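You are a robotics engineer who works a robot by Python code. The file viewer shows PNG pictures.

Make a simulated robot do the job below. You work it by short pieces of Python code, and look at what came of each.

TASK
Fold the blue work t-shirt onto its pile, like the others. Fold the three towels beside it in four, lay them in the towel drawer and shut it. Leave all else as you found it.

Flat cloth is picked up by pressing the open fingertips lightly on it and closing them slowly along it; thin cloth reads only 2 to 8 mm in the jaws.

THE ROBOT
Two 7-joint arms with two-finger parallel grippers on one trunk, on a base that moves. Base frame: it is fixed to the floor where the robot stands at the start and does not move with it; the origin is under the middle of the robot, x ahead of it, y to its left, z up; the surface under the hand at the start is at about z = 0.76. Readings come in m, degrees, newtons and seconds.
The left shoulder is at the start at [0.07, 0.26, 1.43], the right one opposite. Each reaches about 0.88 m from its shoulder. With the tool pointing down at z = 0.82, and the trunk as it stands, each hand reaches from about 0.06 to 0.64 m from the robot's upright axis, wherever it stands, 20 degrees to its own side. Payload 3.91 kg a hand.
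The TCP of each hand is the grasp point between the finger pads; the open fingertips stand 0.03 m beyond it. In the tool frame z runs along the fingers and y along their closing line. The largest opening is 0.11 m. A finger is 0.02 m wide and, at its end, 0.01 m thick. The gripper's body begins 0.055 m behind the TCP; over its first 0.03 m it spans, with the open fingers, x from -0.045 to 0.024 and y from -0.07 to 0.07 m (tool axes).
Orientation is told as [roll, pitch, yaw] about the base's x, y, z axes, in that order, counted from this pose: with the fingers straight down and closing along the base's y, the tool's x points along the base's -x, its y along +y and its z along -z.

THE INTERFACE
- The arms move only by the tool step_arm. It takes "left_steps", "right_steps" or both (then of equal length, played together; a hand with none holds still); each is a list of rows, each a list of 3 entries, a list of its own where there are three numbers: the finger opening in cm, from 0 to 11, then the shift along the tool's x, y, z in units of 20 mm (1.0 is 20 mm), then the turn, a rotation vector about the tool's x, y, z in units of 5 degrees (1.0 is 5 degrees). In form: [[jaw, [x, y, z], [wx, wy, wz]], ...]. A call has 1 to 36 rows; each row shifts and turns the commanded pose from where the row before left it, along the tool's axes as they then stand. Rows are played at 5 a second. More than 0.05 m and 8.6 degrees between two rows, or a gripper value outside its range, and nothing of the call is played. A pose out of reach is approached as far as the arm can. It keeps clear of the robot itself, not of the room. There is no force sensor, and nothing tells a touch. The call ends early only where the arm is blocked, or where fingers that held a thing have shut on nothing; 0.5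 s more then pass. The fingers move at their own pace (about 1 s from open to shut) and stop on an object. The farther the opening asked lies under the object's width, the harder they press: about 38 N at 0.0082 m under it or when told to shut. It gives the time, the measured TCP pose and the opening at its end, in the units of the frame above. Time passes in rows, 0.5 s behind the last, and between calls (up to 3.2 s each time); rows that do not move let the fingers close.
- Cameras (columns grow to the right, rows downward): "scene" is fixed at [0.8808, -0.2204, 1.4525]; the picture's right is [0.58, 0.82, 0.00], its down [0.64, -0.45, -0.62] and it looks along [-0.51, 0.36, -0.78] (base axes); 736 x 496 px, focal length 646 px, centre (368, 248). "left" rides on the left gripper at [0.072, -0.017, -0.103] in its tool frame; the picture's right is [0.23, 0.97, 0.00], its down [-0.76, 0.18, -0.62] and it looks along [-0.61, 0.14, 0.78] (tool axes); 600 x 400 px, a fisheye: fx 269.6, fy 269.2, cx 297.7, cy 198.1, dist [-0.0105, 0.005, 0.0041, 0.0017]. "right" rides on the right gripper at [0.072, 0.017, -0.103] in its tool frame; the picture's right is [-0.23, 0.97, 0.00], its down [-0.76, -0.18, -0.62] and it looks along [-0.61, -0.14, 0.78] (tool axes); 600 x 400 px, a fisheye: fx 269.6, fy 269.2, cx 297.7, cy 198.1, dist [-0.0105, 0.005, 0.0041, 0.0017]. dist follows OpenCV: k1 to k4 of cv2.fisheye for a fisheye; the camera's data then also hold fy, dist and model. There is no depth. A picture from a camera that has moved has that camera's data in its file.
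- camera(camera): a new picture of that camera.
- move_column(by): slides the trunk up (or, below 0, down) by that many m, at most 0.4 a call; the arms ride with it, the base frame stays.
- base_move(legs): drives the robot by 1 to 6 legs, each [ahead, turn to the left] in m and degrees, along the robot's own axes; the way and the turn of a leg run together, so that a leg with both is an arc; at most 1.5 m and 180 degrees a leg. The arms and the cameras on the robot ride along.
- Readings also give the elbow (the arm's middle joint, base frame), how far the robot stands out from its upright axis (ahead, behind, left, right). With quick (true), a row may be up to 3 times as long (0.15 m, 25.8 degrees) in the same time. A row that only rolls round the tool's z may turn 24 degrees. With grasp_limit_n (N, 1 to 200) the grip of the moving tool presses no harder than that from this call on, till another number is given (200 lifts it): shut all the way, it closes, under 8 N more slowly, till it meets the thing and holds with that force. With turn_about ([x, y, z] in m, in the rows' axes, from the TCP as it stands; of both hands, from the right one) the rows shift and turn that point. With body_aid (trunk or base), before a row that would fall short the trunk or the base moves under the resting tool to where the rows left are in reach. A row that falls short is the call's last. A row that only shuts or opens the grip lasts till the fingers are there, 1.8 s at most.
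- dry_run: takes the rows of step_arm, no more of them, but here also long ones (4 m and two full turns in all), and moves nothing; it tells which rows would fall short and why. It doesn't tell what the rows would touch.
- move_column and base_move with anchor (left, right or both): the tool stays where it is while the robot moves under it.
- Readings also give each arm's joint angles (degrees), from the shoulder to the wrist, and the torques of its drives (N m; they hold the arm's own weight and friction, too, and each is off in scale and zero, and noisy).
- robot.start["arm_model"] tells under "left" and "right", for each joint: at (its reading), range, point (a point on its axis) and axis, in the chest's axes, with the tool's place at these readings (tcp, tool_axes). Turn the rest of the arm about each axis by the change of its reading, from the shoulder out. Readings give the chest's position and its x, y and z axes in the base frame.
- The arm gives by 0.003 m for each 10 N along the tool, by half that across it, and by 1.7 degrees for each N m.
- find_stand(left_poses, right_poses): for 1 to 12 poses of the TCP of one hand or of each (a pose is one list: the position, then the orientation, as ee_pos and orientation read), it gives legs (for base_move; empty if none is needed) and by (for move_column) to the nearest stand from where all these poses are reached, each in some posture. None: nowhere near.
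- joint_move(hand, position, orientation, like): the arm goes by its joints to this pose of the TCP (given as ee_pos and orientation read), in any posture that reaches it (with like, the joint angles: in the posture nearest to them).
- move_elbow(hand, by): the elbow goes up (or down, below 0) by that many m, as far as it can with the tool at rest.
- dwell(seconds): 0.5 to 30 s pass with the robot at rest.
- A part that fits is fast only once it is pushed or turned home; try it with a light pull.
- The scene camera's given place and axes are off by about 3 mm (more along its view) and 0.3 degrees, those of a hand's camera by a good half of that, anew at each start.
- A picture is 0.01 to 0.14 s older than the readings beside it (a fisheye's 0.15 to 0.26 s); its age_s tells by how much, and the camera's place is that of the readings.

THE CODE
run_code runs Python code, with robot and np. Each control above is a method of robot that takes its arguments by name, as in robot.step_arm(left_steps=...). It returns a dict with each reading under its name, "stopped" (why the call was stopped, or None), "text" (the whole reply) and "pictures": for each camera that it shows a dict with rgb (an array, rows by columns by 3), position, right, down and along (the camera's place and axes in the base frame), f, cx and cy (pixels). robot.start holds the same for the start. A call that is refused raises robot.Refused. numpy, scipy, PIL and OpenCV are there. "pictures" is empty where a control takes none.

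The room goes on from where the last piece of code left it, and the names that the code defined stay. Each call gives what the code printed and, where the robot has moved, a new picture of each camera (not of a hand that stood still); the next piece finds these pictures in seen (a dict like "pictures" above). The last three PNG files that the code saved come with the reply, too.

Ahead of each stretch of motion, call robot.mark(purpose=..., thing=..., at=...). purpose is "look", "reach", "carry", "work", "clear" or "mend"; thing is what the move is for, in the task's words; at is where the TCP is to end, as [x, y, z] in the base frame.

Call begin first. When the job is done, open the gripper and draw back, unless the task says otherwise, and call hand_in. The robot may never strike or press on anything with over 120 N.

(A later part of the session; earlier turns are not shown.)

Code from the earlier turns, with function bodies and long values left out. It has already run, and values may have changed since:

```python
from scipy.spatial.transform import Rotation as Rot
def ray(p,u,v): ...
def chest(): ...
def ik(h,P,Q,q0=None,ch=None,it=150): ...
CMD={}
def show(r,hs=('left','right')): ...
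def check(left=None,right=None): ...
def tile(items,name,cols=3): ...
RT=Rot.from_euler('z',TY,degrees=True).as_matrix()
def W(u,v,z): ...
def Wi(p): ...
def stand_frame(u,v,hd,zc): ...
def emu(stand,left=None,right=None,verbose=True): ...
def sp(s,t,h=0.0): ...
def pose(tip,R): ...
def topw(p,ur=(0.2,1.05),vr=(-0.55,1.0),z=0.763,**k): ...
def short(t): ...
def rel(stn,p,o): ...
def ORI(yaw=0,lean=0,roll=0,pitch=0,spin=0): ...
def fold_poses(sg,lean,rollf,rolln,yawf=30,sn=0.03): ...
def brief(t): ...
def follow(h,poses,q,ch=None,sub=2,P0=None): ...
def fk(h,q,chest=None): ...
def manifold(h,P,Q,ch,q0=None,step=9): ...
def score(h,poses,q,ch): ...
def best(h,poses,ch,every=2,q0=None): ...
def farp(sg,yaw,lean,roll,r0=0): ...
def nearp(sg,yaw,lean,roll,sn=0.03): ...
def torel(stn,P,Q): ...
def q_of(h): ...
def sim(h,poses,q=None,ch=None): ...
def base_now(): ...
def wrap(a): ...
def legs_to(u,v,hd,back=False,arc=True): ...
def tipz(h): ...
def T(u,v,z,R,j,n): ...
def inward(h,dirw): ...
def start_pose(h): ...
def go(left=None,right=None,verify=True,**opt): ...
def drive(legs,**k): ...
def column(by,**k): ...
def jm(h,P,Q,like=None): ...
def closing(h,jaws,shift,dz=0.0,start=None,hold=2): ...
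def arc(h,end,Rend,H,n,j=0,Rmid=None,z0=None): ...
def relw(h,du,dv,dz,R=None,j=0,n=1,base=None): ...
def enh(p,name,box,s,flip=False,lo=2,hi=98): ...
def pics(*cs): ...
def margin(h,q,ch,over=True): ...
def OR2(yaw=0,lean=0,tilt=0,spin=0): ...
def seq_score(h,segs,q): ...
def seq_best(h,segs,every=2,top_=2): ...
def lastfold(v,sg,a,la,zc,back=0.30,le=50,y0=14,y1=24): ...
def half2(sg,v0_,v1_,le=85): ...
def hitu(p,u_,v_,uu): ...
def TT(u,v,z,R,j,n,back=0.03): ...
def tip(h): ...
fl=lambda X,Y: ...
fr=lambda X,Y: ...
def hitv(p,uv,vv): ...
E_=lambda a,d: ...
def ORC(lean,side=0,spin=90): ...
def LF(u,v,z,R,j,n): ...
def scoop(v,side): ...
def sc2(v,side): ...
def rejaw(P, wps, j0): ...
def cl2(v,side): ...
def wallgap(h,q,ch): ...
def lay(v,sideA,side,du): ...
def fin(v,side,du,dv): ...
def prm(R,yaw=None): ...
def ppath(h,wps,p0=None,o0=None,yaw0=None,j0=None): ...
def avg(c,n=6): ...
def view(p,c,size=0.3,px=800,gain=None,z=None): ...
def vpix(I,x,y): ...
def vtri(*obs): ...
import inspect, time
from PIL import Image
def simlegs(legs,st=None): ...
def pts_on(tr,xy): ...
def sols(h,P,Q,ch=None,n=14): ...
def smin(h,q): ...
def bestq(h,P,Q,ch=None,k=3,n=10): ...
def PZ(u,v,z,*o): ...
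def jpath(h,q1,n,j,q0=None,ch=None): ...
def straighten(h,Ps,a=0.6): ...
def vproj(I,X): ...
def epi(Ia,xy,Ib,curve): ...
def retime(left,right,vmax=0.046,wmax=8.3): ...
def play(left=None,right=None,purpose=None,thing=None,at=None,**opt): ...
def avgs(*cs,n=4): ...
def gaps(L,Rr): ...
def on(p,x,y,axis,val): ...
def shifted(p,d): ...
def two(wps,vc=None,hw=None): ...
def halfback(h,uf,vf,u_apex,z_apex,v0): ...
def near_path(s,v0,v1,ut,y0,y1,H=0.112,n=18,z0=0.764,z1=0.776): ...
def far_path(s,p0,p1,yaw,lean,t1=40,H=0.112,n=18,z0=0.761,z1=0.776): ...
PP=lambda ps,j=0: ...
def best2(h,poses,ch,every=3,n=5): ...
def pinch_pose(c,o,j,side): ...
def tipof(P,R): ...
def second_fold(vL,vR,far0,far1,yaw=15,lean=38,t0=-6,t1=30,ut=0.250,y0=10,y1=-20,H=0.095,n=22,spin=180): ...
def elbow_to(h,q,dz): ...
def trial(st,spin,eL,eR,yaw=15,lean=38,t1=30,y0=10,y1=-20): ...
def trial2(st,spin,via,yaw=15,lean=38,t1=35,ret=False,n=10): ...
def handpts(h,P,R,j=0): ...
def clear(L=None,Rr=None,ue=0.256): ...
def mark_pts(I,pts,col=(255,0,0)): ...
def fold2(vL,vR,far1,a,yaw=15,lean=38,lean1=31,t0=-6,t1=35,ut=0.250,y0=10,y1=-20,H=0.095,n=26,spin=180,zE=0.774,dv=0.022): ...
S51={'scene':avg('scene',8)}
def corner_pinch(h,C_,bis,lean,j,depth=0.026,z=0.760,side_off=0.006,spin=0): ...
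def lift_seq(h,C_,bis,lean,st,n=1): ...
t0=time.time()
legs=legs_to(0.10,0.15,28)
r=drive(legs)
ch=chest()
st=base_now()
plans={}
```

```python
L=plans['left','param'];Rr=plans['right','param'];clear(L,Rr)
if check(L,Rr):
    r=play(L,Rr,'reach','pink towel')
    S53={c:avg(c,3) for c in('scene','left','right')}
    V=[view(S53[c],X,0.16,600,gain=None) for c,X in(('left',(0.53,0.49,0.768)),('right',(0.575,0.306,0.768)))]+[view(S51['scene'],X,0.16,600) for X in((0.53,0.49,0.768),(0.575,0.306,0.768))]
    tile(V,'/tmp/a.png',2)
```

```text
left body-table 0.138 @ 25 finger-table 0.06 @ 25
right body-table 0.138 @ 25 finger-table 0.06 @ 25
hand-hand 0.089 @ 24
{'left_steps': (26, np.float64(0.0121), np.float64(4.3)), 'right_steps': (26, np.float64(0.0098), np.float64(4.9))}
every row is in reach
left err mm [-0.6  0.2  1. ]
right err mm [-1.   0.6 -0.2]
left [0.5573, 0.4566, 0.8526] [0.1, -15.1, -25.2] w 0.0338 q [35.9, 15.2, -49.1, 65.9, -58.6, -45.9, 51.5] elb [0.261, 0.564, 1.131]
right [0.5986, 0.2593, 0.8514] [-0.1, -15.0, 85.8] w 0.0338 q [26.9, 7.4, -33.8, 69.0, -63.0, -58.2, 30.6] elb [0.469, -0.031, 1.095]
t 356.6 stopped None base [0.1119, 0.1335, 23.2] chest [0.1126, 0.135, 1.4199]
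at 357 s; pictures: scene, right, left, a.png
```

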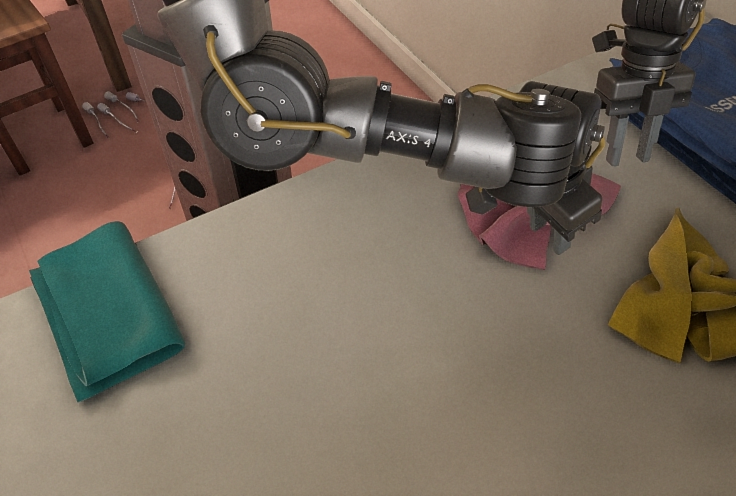

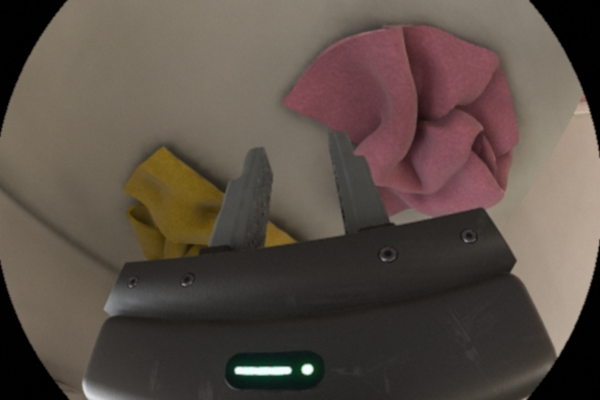

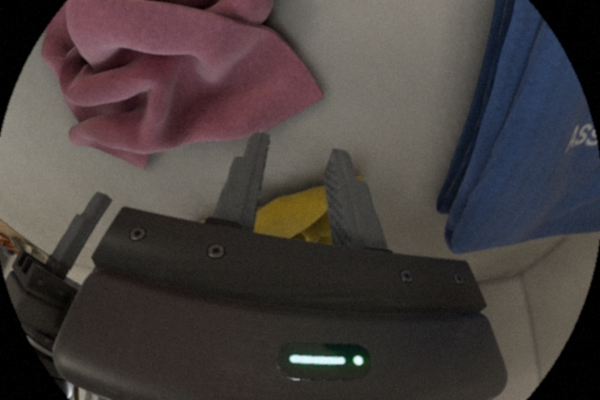

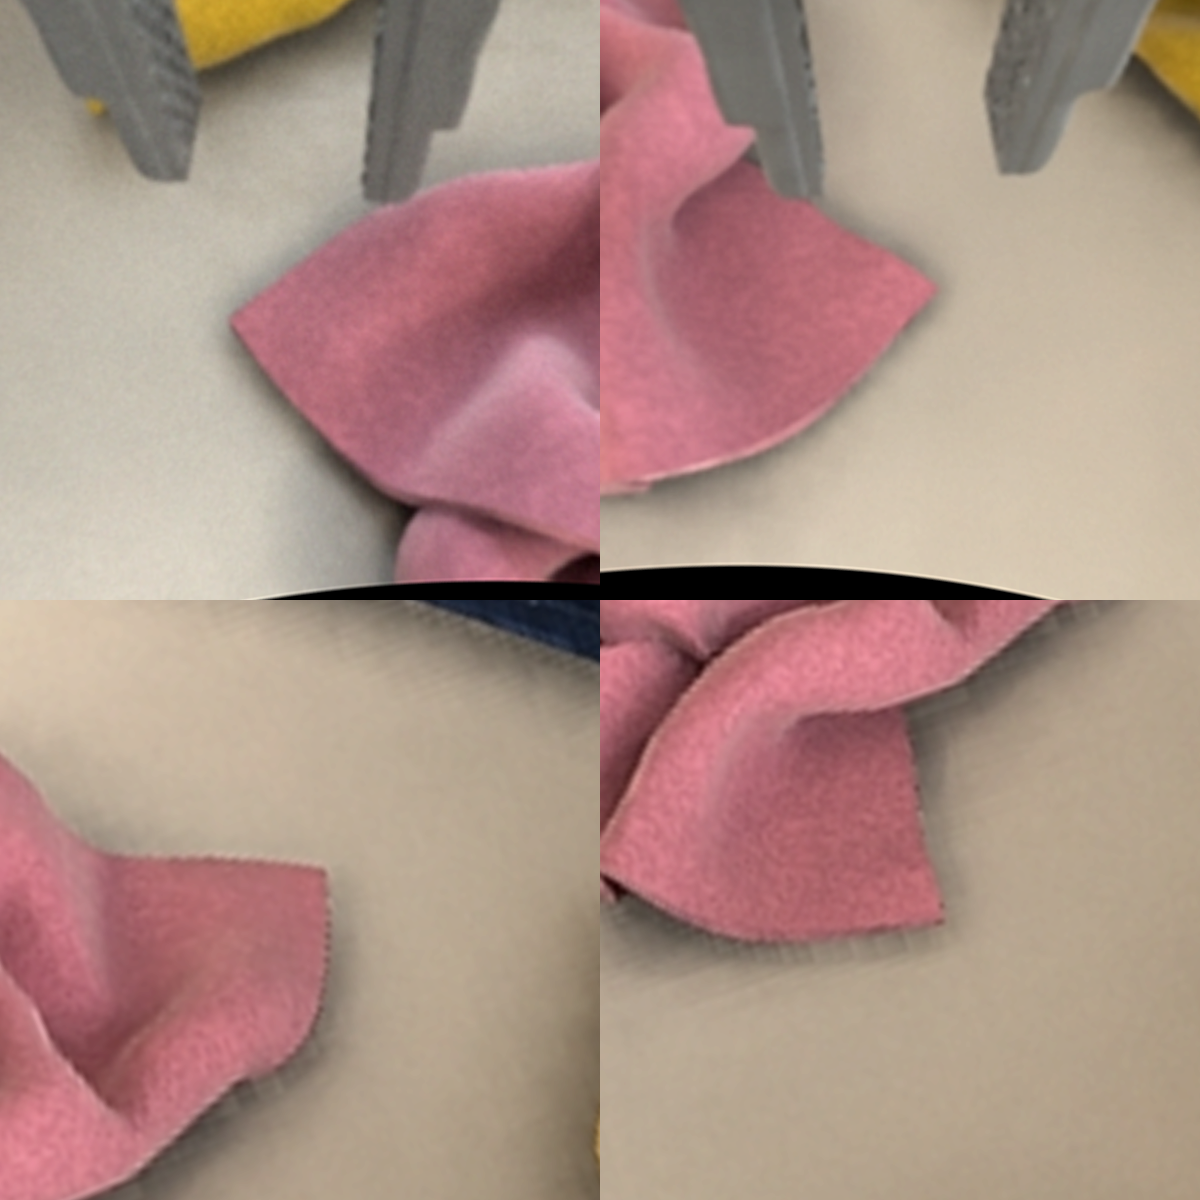

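```python
print('P2',vtri((V[0],231,323),(V[2],326,271)),on(*vpix(V[0],231,323),2,0.765),on(*vpix(V[2],326,271),2,0.765))
print('P1',vtri((V[1],338,289),(V[3],345,323)),on(*vpix(V[1],338,289),2,0.765),on(*vpix(V[3],345,323),2,0.765))
print('P2 edges',on(*vpix(V[0],320,245),2,0.768),on(*vpix(V[0],320,435),2,0.766),'P1 edges',on(*vpix(V[1],240,222),2,0.766),on(*vpix(V[1],255,385),2,0.768))
```

```text
P2 (array([0.5289, 0.5083, 0.7639]), array([0.0009, 0.0009])) [0.529 0.509 0.765] [0.529 0.506 0.765]
P1 (array([0.5867, 0.3111, 0.7618]), array([0.0005, 0.0005])) [0.586 0.31  0.765] [0.588 0.308 0.765]
P2 edges [0.546 0.48  0.768] [0.492 0.494 0.766] P1 edges [0.562 0.336 0.766] [0.56  0.283 0.768]
at 357 s; pictures: none, as the robot has not moved
```

```python
def pinch_rows(h,C_,bis,lean=15,z=0.7605,depth=0.027,n=7,j0=3.4):
    (P,R),o=corner_pinch(h,C_,bis,lean,j0,depth=depth,z=z);t=tipof(P,R)
    A=ppath(h,[(t[0],t[1],t[2]+0.014,o,j0,n-3),(*t,o,j0,3)])
    for j in(3.0,2.5,2.0,1.5,1.0,0,0):
        (P,R),_=corner_pinch(h,C_,bis,lean,max(j,0.6),depth=depth,z=z);A.append((P,R,j))
    return A
L=pinch_rows('left',(0.529,0.508),-109);Rr=pinch_rows('right',(0.586,0.3105),180)
clear(L,Rr)
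if check(L,Rr):
    r=play(L,Rr,'reach','pink towel')
    S54={c:avg(c,3) for c in('scene','left','right')}
    V=[view(S54[c],tip(c),0.09,600,gain=2.0) for c in('left','right')]
    tile(V,'/tmp/a.png',2)
```

```text
left body-table 0.079 @ 6 finger-table 0.0005 @ 6
right body-table 0.079 @ 6 finger-table 0.0005 @ 6
hand-hand 0.075 @ 12
{'left_steps': (14, np.float64(0.0145), np.float64(0.8)), 'right_steps': (14, np.float64(0.0146), np.float64(0.0))}
every row is in reach
left err mm [ 0.  -0.1  2.8]
right err mm [0.3 0.6 2.8]
left [0.5516, 0.4474, 0.7949] [0.2, -15.0, -23.3] w 0.0027 q [33.8, 12.3, -53.5, 55.9, -45.1, -41.2, 42.8] elb [0.259, 0.541, 1.119]
right [0.5832, 0.265, 0.7949] [0.0, -15.3, 86.0] w 0.0027 q [25.9, 6.7, -41.5, 60.2, -46.9, -50.7, 20.0] elb [0.459, -0.026, 1.09]
t 359.5 stopped None base [0.1119, 0.1335, 23.2] chest [0.112, 0.1346, 1.4199]
at 360 s; pictures: scene, right, left, a.png
```

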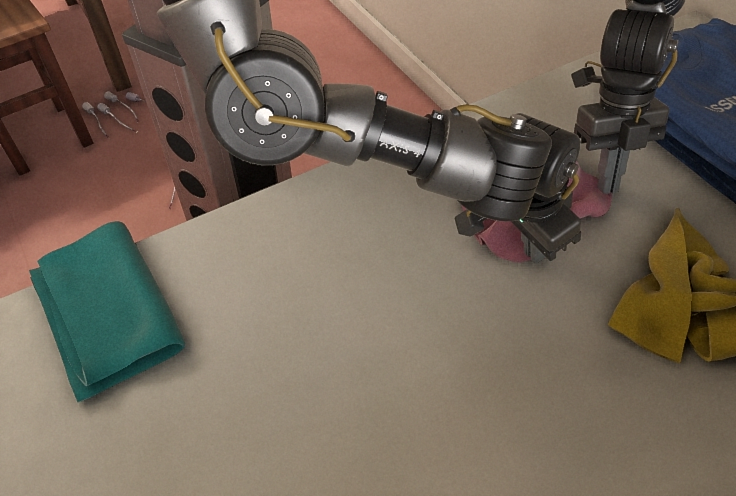

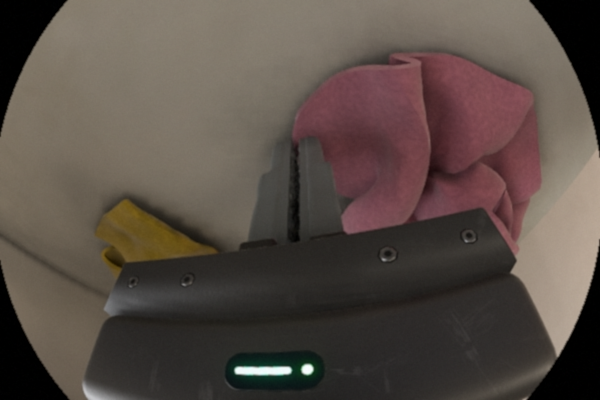

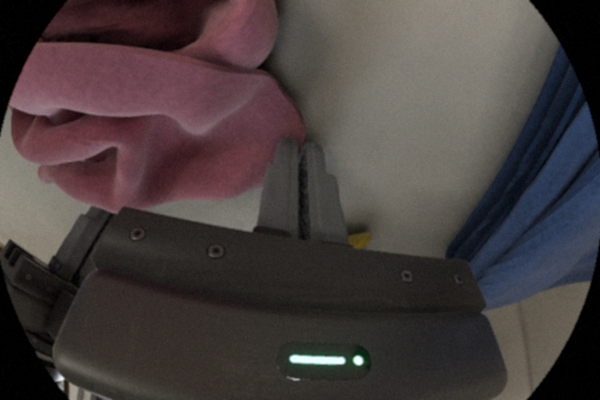

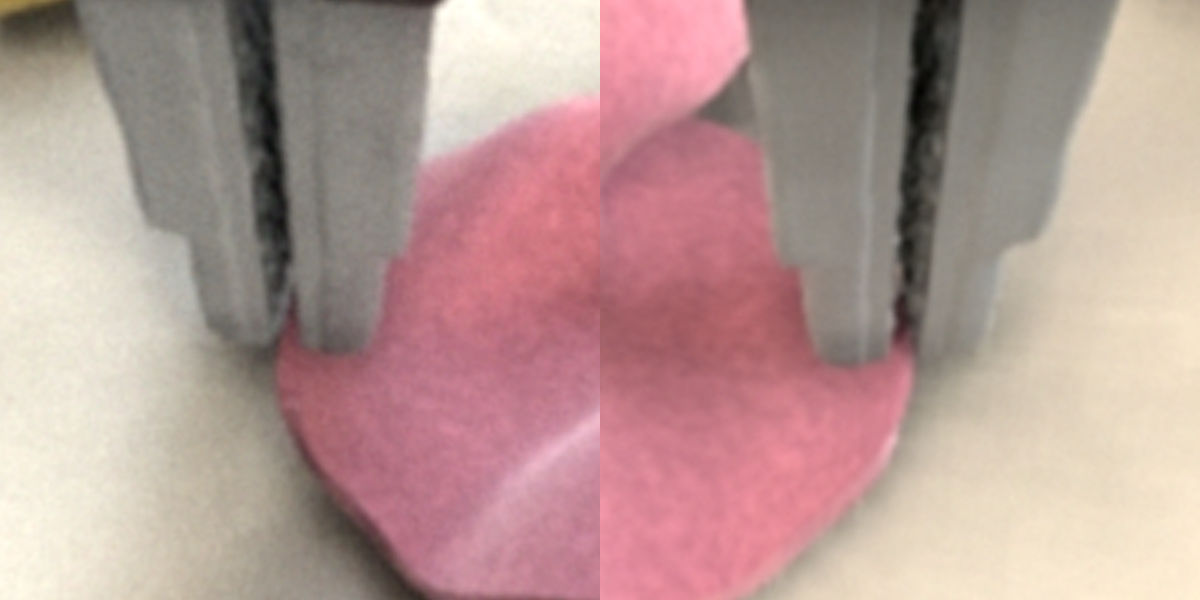

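```python
def lift_rows(h,st,hw=0.10,x=0.55,yin=32,dz=-0.14):
    s=1 if h=='left' else -1;p,R=start_pose(h);t=tipof(p,R);o=prm(R);u,v,hd,zc=st
    E=np.array([u,v,0])+Rot.from_euler('z',hd,degrees=True).apply([x,s*hw,zc+dz]);m=(t+E)/2
    return ppath(h,[(t[0],t[1],t[2]+0.07,(o[0],o[1]+8,0,-s*5),0,5),(m[0],m[1],m[2]+0.02,((o[0]+hd-s*yin)/2,64,0,-s*45),0,11),(*E,(hd-s*yin,103,0,-s*90),0,12)])
st=base_now();L=lift_rows('left',st);Rr=lift_rows('right',st);print(gaps(L,Rr));sim('left',L);sim('right',Rr);clear(L,Rr)
a,b=retime(L,Rr)
if check(a,b): r=play(L,Rr,'work','pink towel')
```

```text
[0.174 0.174 0.174 0.174 0.174 0.174 0.175 0.175 0.176 0.177 0.179 0.18  0.181 0.183 0.184 0.185 0.187 0.188 0.189 0.19  0.191 0.193 0.194 0.195 0.196 0.197
 0.199 0.2  ]
left margin 14.8 j4 at 27 / 28 end [ 17.3  30.7 -41.8 129.2  14.4 -24.4 -63.4] elbow [0.119 0.611 1.106] min elbow z 1.106
right margin 14.8 j4 at 27 / 28 end [  7.   12.8 -15.2 129.2 -15.1 -24.5 -65.3] elbow [ 0.377 -0.118  1.056] min elbow z 1.056
left body-table 0.091 @ 0 finger-table 0.013 @ 0
right body-table 0.091 @ 0 finger-table 0.013 @ 0
hand-hand 0.078 @ 0
{'left_steps': (28, np.float64(0.0188), np.float64(5.7)), 'right_steps': (28, np.float64(0.0189), np.float64(5.5))}
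every row is in reach
left err mm [-1.4  0.4  0.7]
right err mm [-0.9  0.  -0.1]
left [0.5489, 0.4465, 1.2739] [103.1, 0.1, -99.0] w 0.0023 q [16.9, 30.7, -41.4, 129.6, 14.2, -24.4, -63.7] elb [0.117, 0.61, 1.106]
right [0.6397, 0.2335, 1.2731] [-103.1, -0.1, 145.1] w 0.0023 q [6.6, 12.3, -14.6, 129.4, -15.9, -24.3, -65.4] elb [0.373, -0.116, 1.055]
t 365.6 stopped None base [0.1119, 0.1335, 23.2] chest [0.1128, 0.1351, 1.4201]
at 366 s; pictures: scene, right, left
```

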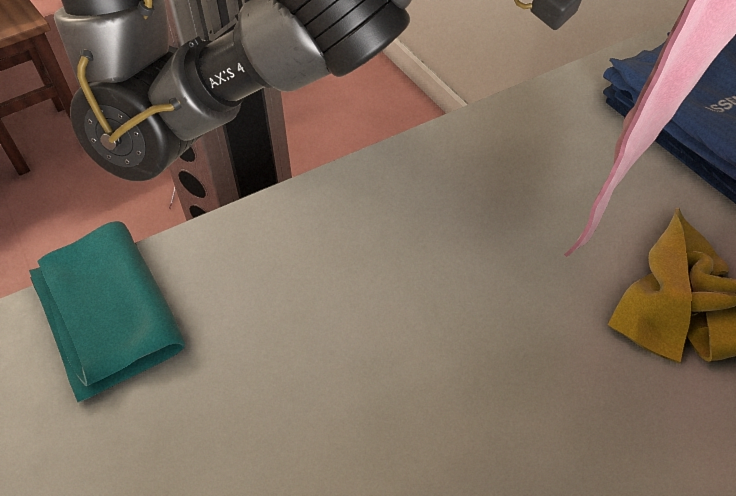

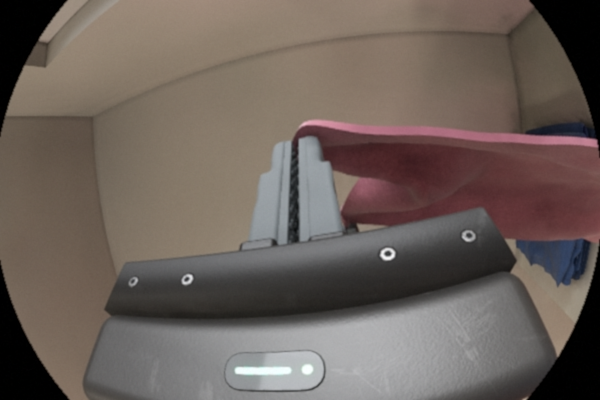

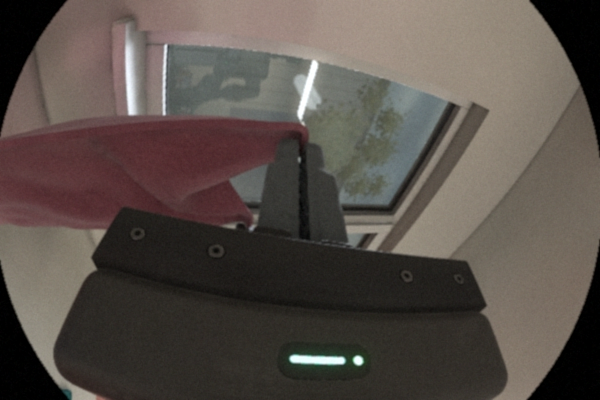

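```python
S55={c:avg(c,3) for c in('scene','left','right')}
mid=(tip('left')+tip('right'))/2;print(tip('left'),tip('right'))
V=[view(S55[c],mid+[0,0,-0.08],0.3,700,gain=g) for c,g in(('left',2.4),('right',1.6))]
tile(V,'/tmp/a.png',2)
```

```text
[0.5438 0.483  1.2807] [0.6358 0.3048 1.2799]
at 370 s; pictures: a.png
```

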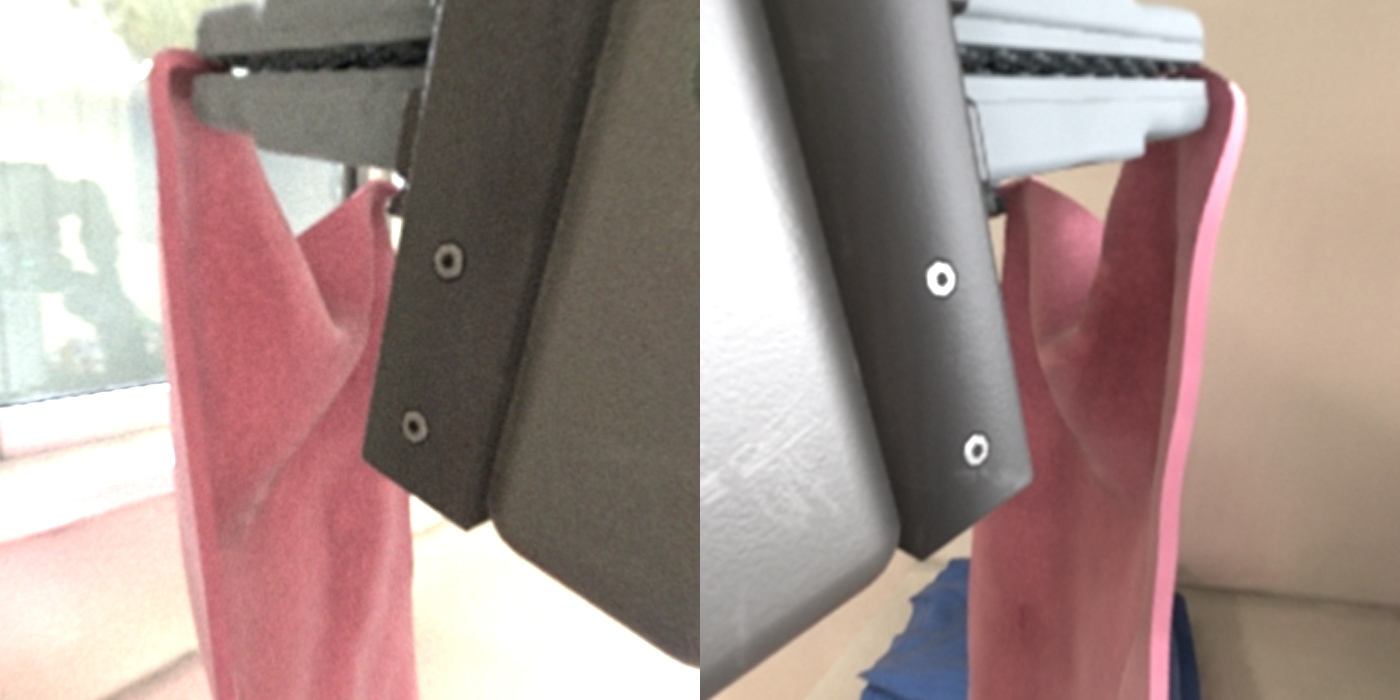

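```python
X,res=vtri((V[0],338,335),(V[1],380,335));print(X,res,np.linalg.norm(X-tip('left')),np.linalg.norm(X-tip('right')))
print('bottom',[on(S55['scene'],568,255,2,z) for z in(0.80,0.83,0.86,0.9)])
Vs=view(S55['scene'],mid+[0,0,-0.3],0.4,700);Vs.save('/tmp/a.png')
```

```text
[0.6033 0.3879 1.2062] [0.0013 0.0013] 0.13467108123161878 0.11567025084423656
bottom [array([0.602, 0.326, 0.8  ]), array([0.615, 0.304, 0.83 ]), array([0.629, 0.281, 0.86 ]), array([0.647, 0.252, 0.9  ])]
at 370 s; pictures: a.png
```

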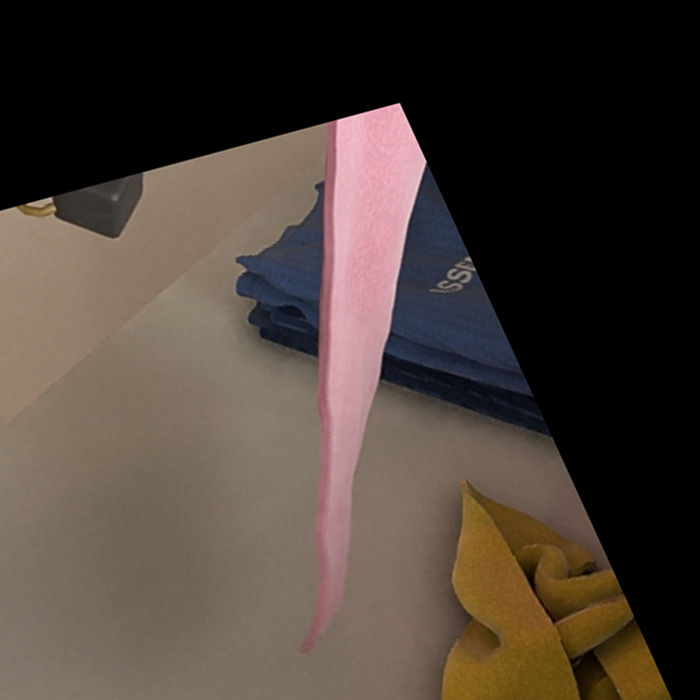

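```python
legs=legs_to(-0.168,0.02,0,back=True);print(legs,simlegs(legs)[-1])
robot.mark(purpose='carry',thing='pink towel',at=[float(a) for a in W(0.38,0.03,1.28)])
r=drive(legs);show(r);print(tip('left'),tip('right'))
```

```text
[[0.0, 21.69], [-0.3065, -48.89]] [-0.1681  0.02   -0.0015]
legs [[0.0, 21.69], [-0.3065, -48.89]] -> base(table frame) [-0.044  0.04  18.571  1.42 ] stopped stopped in leg 2: the held thing left the tool; the commanded pose is now the measured one
left [0.4376, 0.2847, 1.2726] [102.8, -0.1, -107.6] w 0.0023 q [17.3, 30.5, -41.3, 129.3, 14.0, -24.7, -63.4] elb [0.031, 0.51, 1.106]
right [0.4942, 0.0561, 1.2729] [-102.7, -0.3, 135.9] w 0.0 q [6.6, 12.6, -14.2, 130.0, -15.8, -25.1, -64.9] elb [0.174, -0.248, 1.055]
t 373.7 stopped stopped in leg 2: the held thing left the tool; the commanded pose is now the measured one base [-0.0463, 0.0407, 14.5] chest [-0.0405, 0.0426, 1.42]
[0.444  0.3092 1.2792] [0.5076 0.1146 1.2795]
at 374 s; pictures: scene, right, left
```

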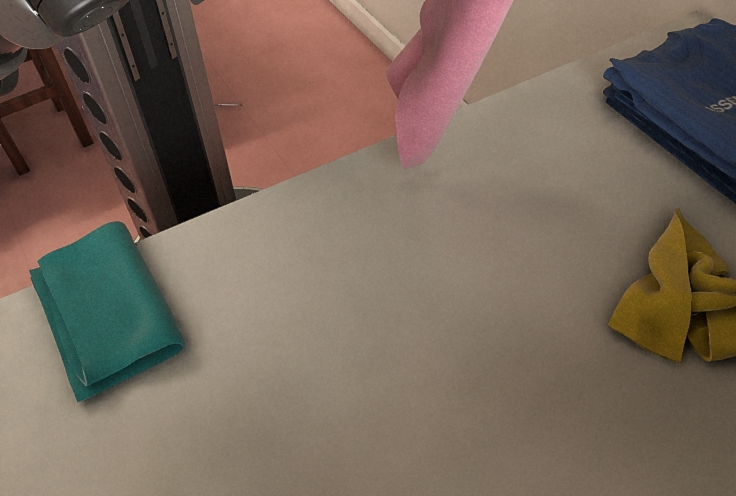

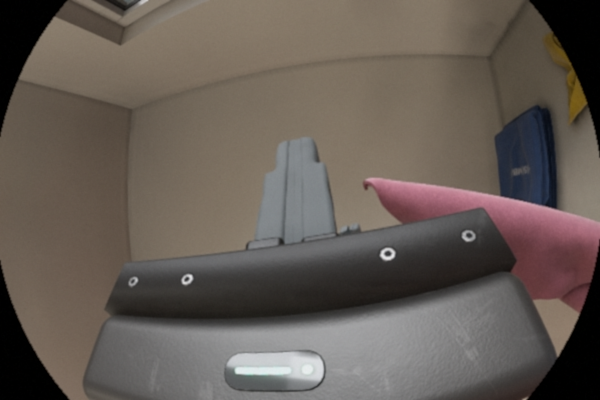

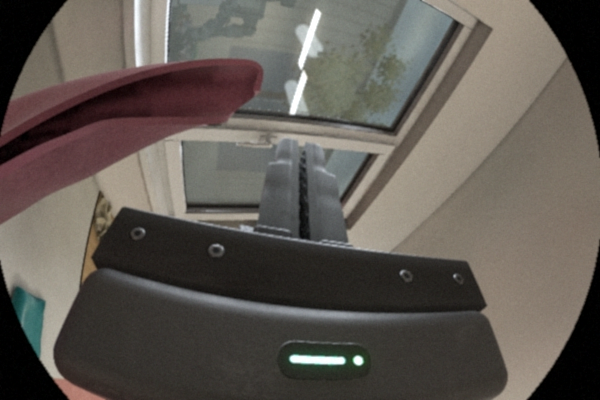

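```python
S56={c:avg(c,4) for c in('scene','left','right')}
Image.fromarray(S56['scene']['rgb']).save('/tmp/a.png')
topw(S56['scene'],(0.2,0.7),(0.0,0.55),z=0.768,res=0.0006,grid=0.05,name='/tmp/b.png',gain=1.5)
tile([Image.fromarray(S56[c]['rgb']) for c in('left','right')],'/tmp/c.png',2)
```

```text
at 378 s; pictures: a.png, b.png, c.png
```

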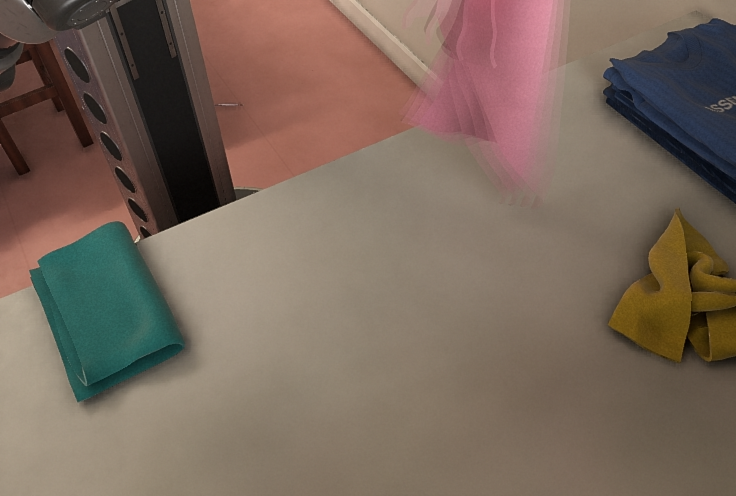

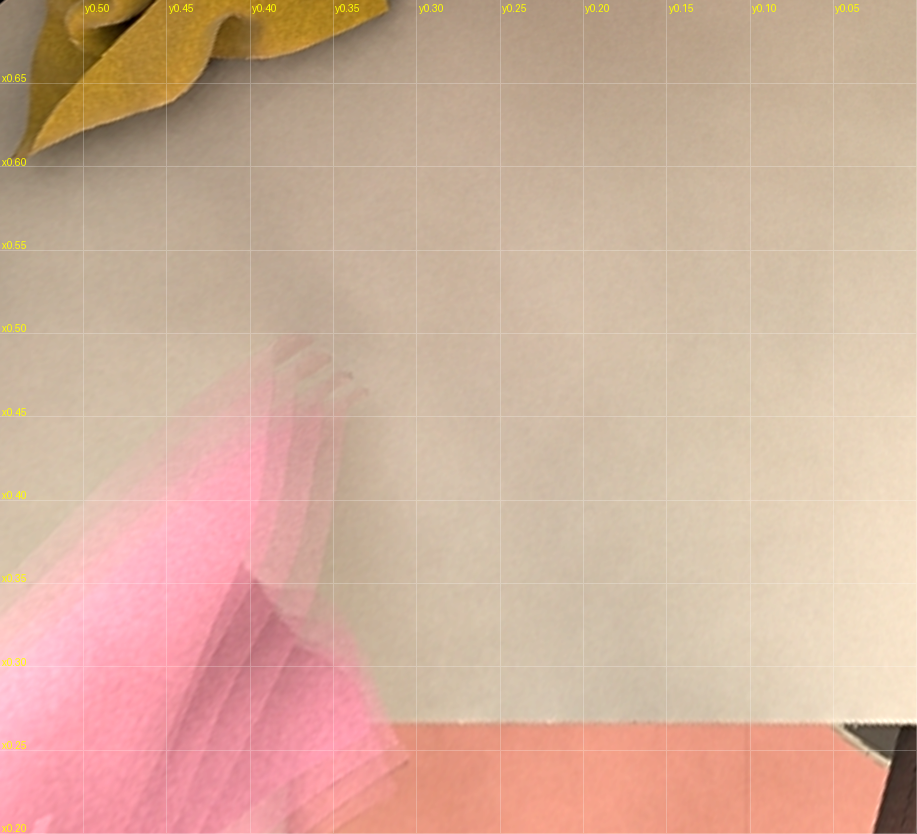

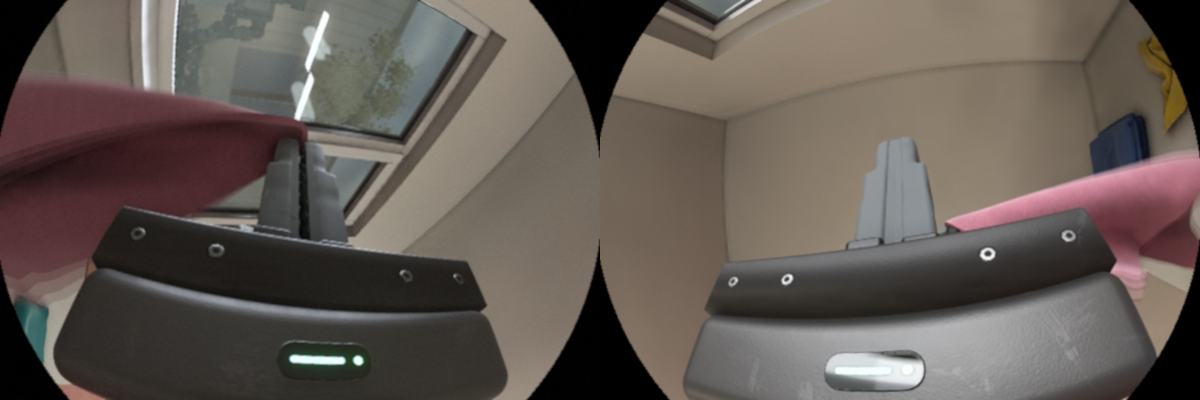

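```python
S57=pics()
def tipview(p,px=500,size=0.06,gain=2.5):
    # view of the fingertips from a hand picture, in its own pose
    return None
V=[]
for S in(S54,S55,S56,S57):
    I=Image.fromarray(np.clip(S['left']['rgb'].astype(float)*2.6,0,255).astype('u1')).crop((270,110,335,190)).resize((390,480),Image.BICUBIC);V.append(I)
for S in(S54,S55):
    I=Image.fromarray(np.clip(S['right']['rgb'].astype(float)*1.6,0,255).astype('u1')).crop((265,110,330,190)).resize((390,480),Image.BICUBIC);V.append(I)
tile(V,'/tmp/a.png',4)
Image.fromarray(S57['scene']['rgb']).save('/tmp/b.png')
tile([Image.fromarray(S57[c]['rgb']) for c in('left','right')],'/tmp/c.png',2)
```

```text
at 381 s; pictures: a.png, b.png, c.png
```

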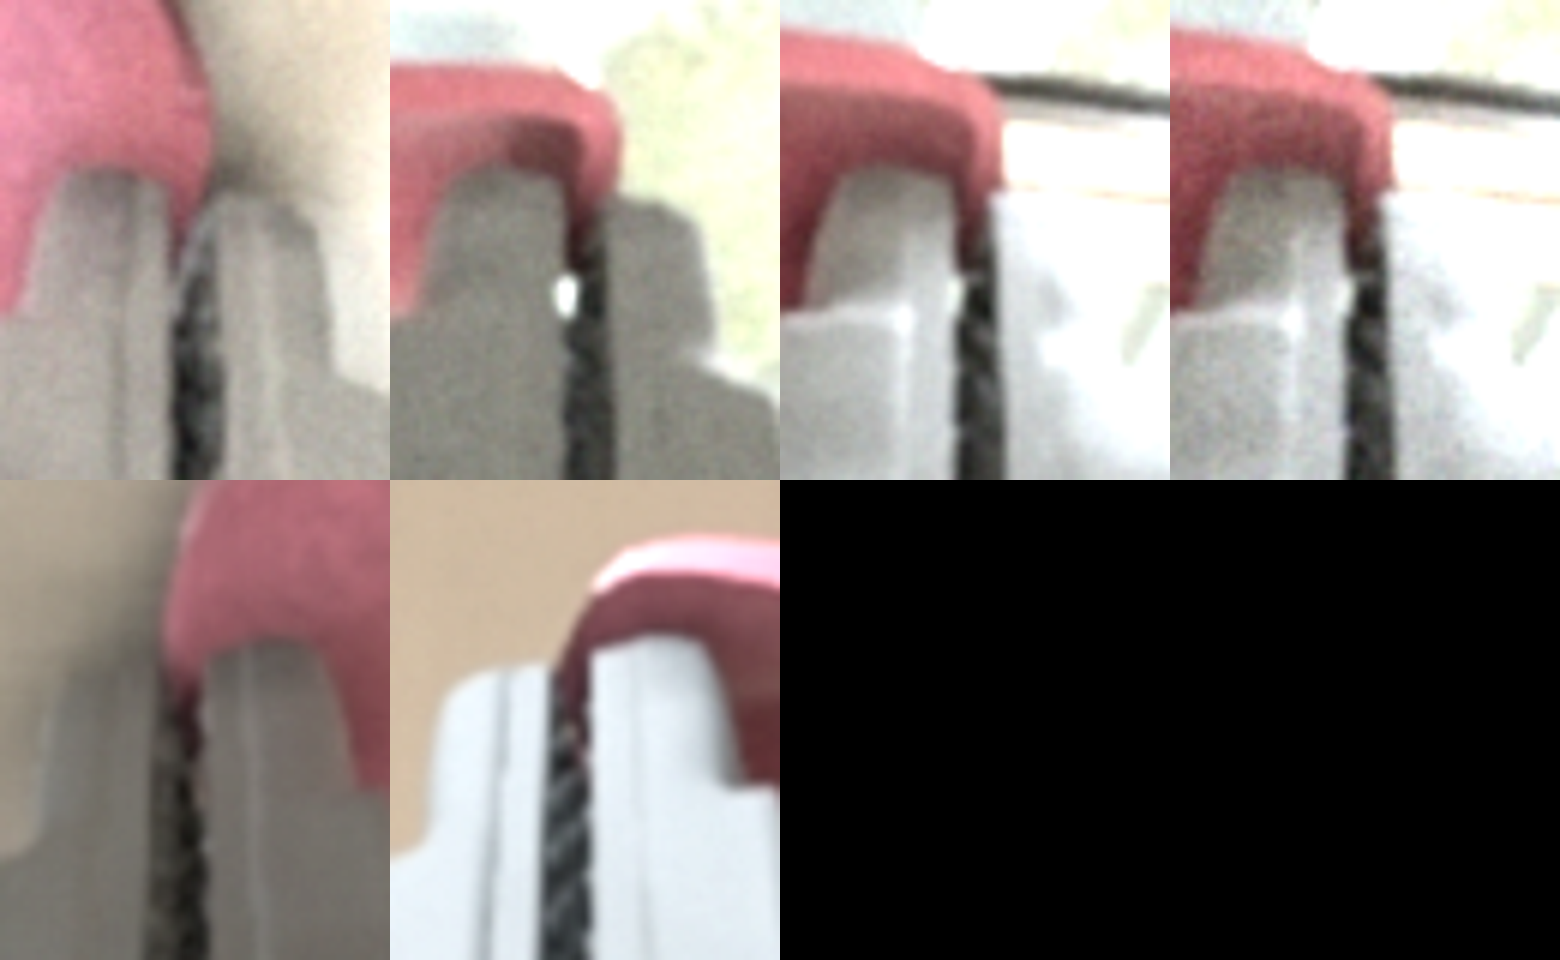

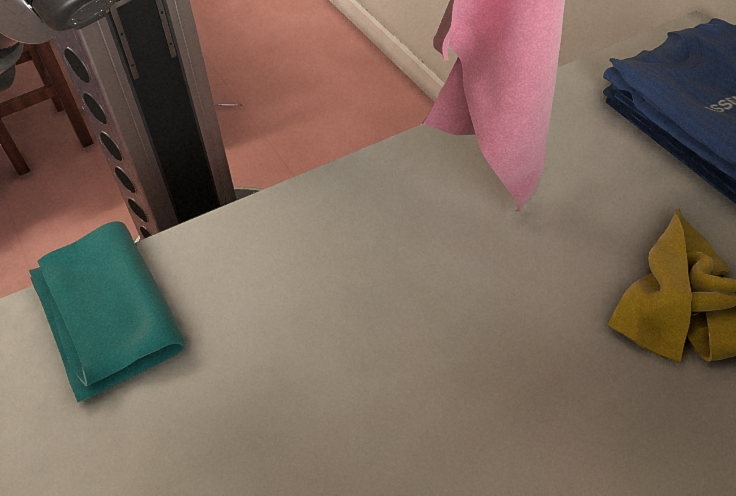

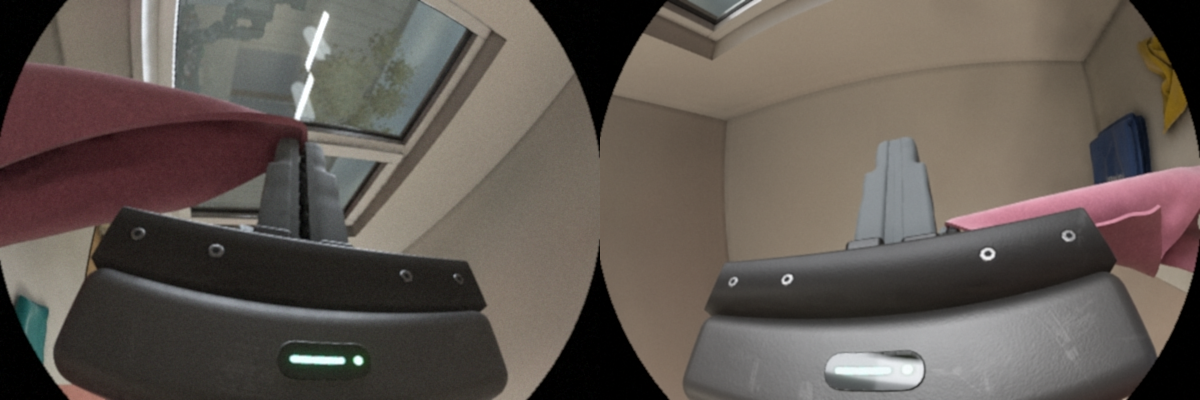

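```python
S58=pics()
V=[view(S58[c],(0.45,0.28,1.03),0.3,640,gain=g) for c,g in(('scene',1.4),('right',1.6),('left',2.4))]
tile(V,'/tmp/a.png',3)
```

```text
at 385 s; pictures: a.png
```

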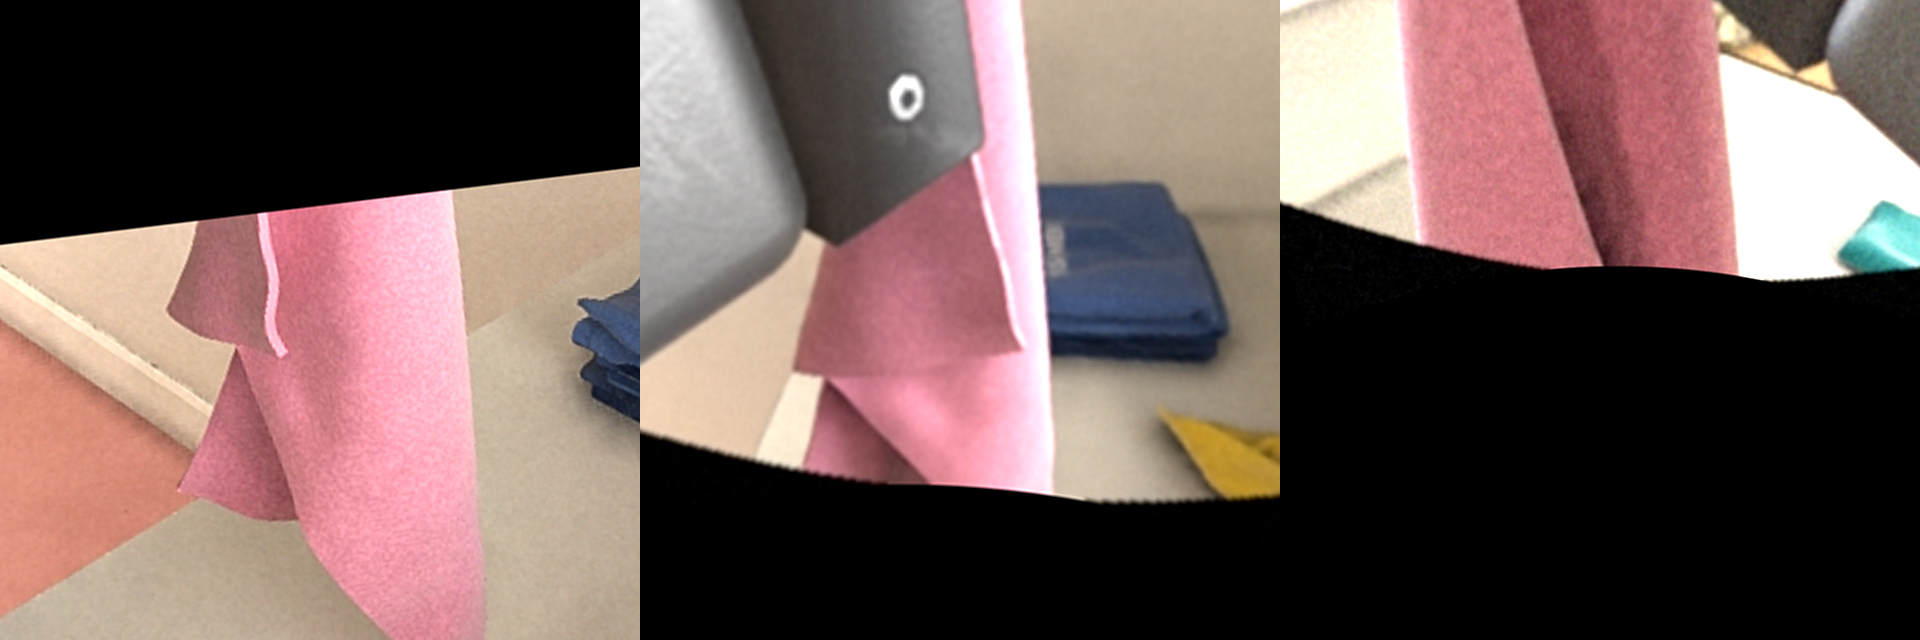

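```python
Vs,Vr,Vl=V
print('corner',vtri((Vs,283,356),(Vr,383,349)))
print('fold',vtri((Vs,167,308),(Vr,155,370)))
print('edge',epi(Vs,(264,220),Vr,[(335,155),(360,250),(383,349)]))
print('bottom',epi(Vr,(320,365),Vs,[(283,356),(240,345),(195,332),(167,308)]),epi(Vr,(250,375),Vs,[(283,356),(240,345),(195,332),(167,308)]))
print(tip('left'),base_now())
for nm,I,xy in(('R right sil',Vr,(408,349)),('S right sil',Vs,(467,330))):
    p,x,y=vpix(I,*xy);d=RT.T@ray(p,x,y);o=Wi(p['position']);print(nm,on(p,x,y,2,1.03),d.round(2))
```

```text
corner (array([0.4801, 0.2284, 1.0508]), array([0.0007, 0.0007]))
fold (array([0.3797, 0.2454, 1.0205]), array([0.0011, 0.0011]))
edge (array([0.4651, 0.2325, 1.1098]), array([0.0003, 0.0003]))
bottom (array([0.4526, 0.2537, 1.0233]), array([0.0002, 0.0001])) (array([0.4256, 0.2287, 1.0346]), array([0.0001, 0.0001]))
[0.444  0.3092 1.2792] (np.float64(-0.04351118352522767), np.float64(0.03951944974609283), np.float64(18.57114828488349), np.float64(1.42))
R right sil [0.491 0.26  1.03 ] [ 0.04  0.82 -0.58]
S right sil [0.504 0.323 1.03 ] [-0.52  0.64 -0.56]
at 385 s; pictures: none, as the robot has not moved
```

```python
def RB(x,y,z):
    u,v,hd,_=base_now();a=np.radians(hd);return (u+x*np.cos(a)-y*np.sin(a),v+x*np.sin(a)+y*np.cos(a),z)
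hd=base_now()[2]
for x,y,yaw,lean in((0.54,0.04,-90,95),(0.52,0.04,-100,95),(0.56,0.04,-85,95)):
    L=ppath('left',[(*RB(x,y,1.28),(hd+yaw,lean,0,-90),0,22)]);sim('left',L)
for x,y,yaw in((0.47,-0.14,85),(0.47,0.02,88),(0.47,0.02,98)):
    Rr=ppath('right',[(*RB(0.52,-0.17,1.2),(hd+50,98,0,60),3.5,8),(*RB(x,y,1.06),(hd+yaw,88,0,0),3.5,14)]);sim('right',Rr)
```

```text
left margin 14.9 j4 at 0 / 22 end [ 51.5  38.  -53.   98.1 -28.7  34.  -30.3] elbow [0.158 0.582 1.238] min elbow z 1.114
left margin 14.9 j4 at 0 / 22 end [ 55.8  36.8 -56.7  93.3 -33.5  45.1 -32.7] elbow [0.175 0.579 1.254] min elbow z 1.115
left margin 15.0 j4 at 0 / 22 end [ 50.6  37.5 -51.9  98.  -26.9  29.5 -30.1] elbow [0.157 0.58  1.234] min elbow z 1.113
right margin 14.3 j4 at 0 / 22 end [ 20.6  36.1 -26.3  85.2 -61.7  34.7  18. ] elbow [ 0.275 -0.364  1.135] min elbow z 1.059
right margin 14.1 j4 at 0 / 22 end [ 23.9  19.5 -32.5  85.2 -57.7  19.5  19.8] elbow [ 0.283 -0.257  1.098] min elbow z 1.06
right margin 14.0 j4 at 0 / 22 end [ 33.6  19.  -40.1  73.9 -65.   29.2  14.6] elbow [ 0.331 -0.239  1.128] min elbow z 1.059
at 385 s; pictures: none, as the robot has not moved
```

```python
L=ppath('left',[(*RB(0.55,0.085,1.285),(hd-50,100,0,-90),0,8),(*RB(0.545,0.045,1.29),(hd-92,95,0,-90),0,14),(*RB(0.545,0.04,1.29),(hd-98,95,0,-90),0,5)])
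Rr=ppath('right',[(*RB(0.52,-0.17,1.2),(hd+50,98,0,60),3.5,9),(*RB(0.46,-0.11,1.065),(hd+83,84,0,0),3.5,18)])
sim('left',L);sim('right',Rr);clear(L,Rr)
if check(L,Rr): r=play(L,Rr,'mend','pink towel')
```

```text
left margin 14.8 j4 at 0 / 27 end [ 57.9  35.5 -56.5  89.7 -33.7  45.2 -32.3] elbow [0.187 0.574 1.261] min elbow z 1.113
right margin 14.4 j4 at 0 / 27 end [ 17.1  34.6 -24.   94.9 -58.5  24.2  24.7] elbow [ 0.258 -0.36   1.123] min elbow z 1.059
left body-table 0.423 @ 0 finger-table 0.4925 @ 0
right body-table 0.226 @ 26 finger-table 0.2951 @ 26
hand-hand 0.193 @ 0
{'left_steps': (27, np.float64(0.0031), np.float64(3.5)), 'right_steps': (27, np.float64(0.015), np.float64(4.3))}
every row is in reach
left err mm [-4.5 -1.5  3.6]
right err mm [-4.8 -1.4  2.9]
left [0.4697, 0.2448, 1.291] [95.0, 0.1, -173.5] w 0.0023 q [57.4, 35.5, -55.4, 90.1, -34.4, 44.5, -32.2] elb [0.182, 0.573, 1.261]
right [0.4314, 0.0192, 1.071] [-1.4, -84.0, 98.5] w 0.035 q [16.9, 34.8, -24.3, 95.4, -57.8, 24.1, 25.2] elb [0.252, -0.363, 1.124]
t 393.3 stopped None base [-0.0466, 0.0433, 14.3] chest [-0.0458, 0.0422, 1.4202]
at 393 s; pictures: scene, right, left
```

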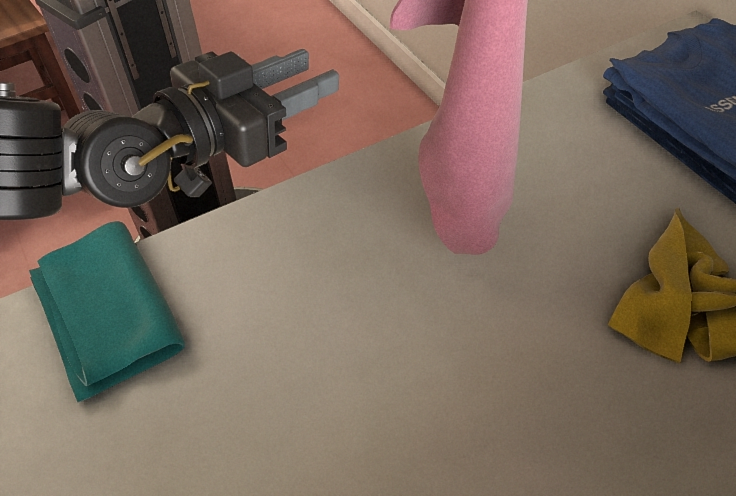

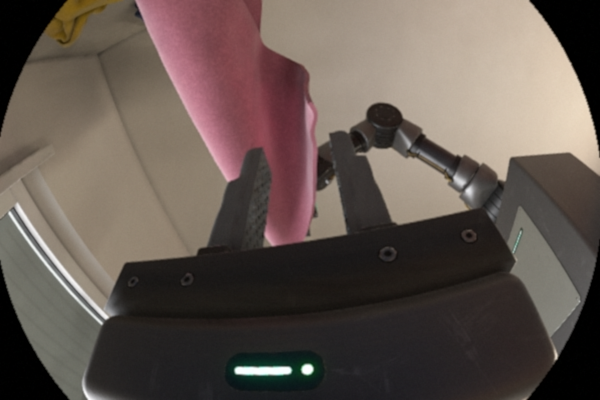

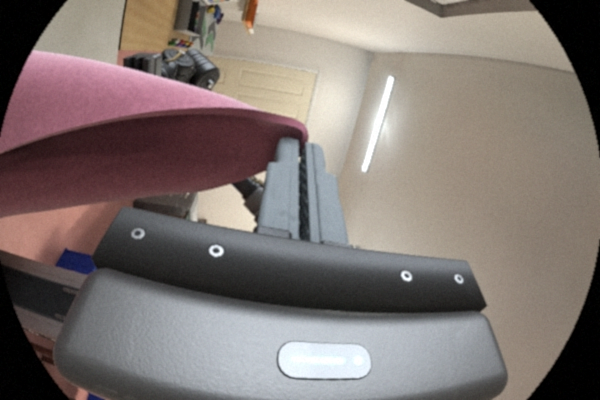

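```python
CMD.clear()
S59=pics();S59b=pics()
V=[view(S[c],(0.42,0.17,1.06),0.22,600,gain=g) for S in(S59,S59b) for c,g in(('scene',1.4),('right',1.6))]
tile(V,'/tmp/a.png',2)
```

```text
at 394 s; pictures: a.png
```

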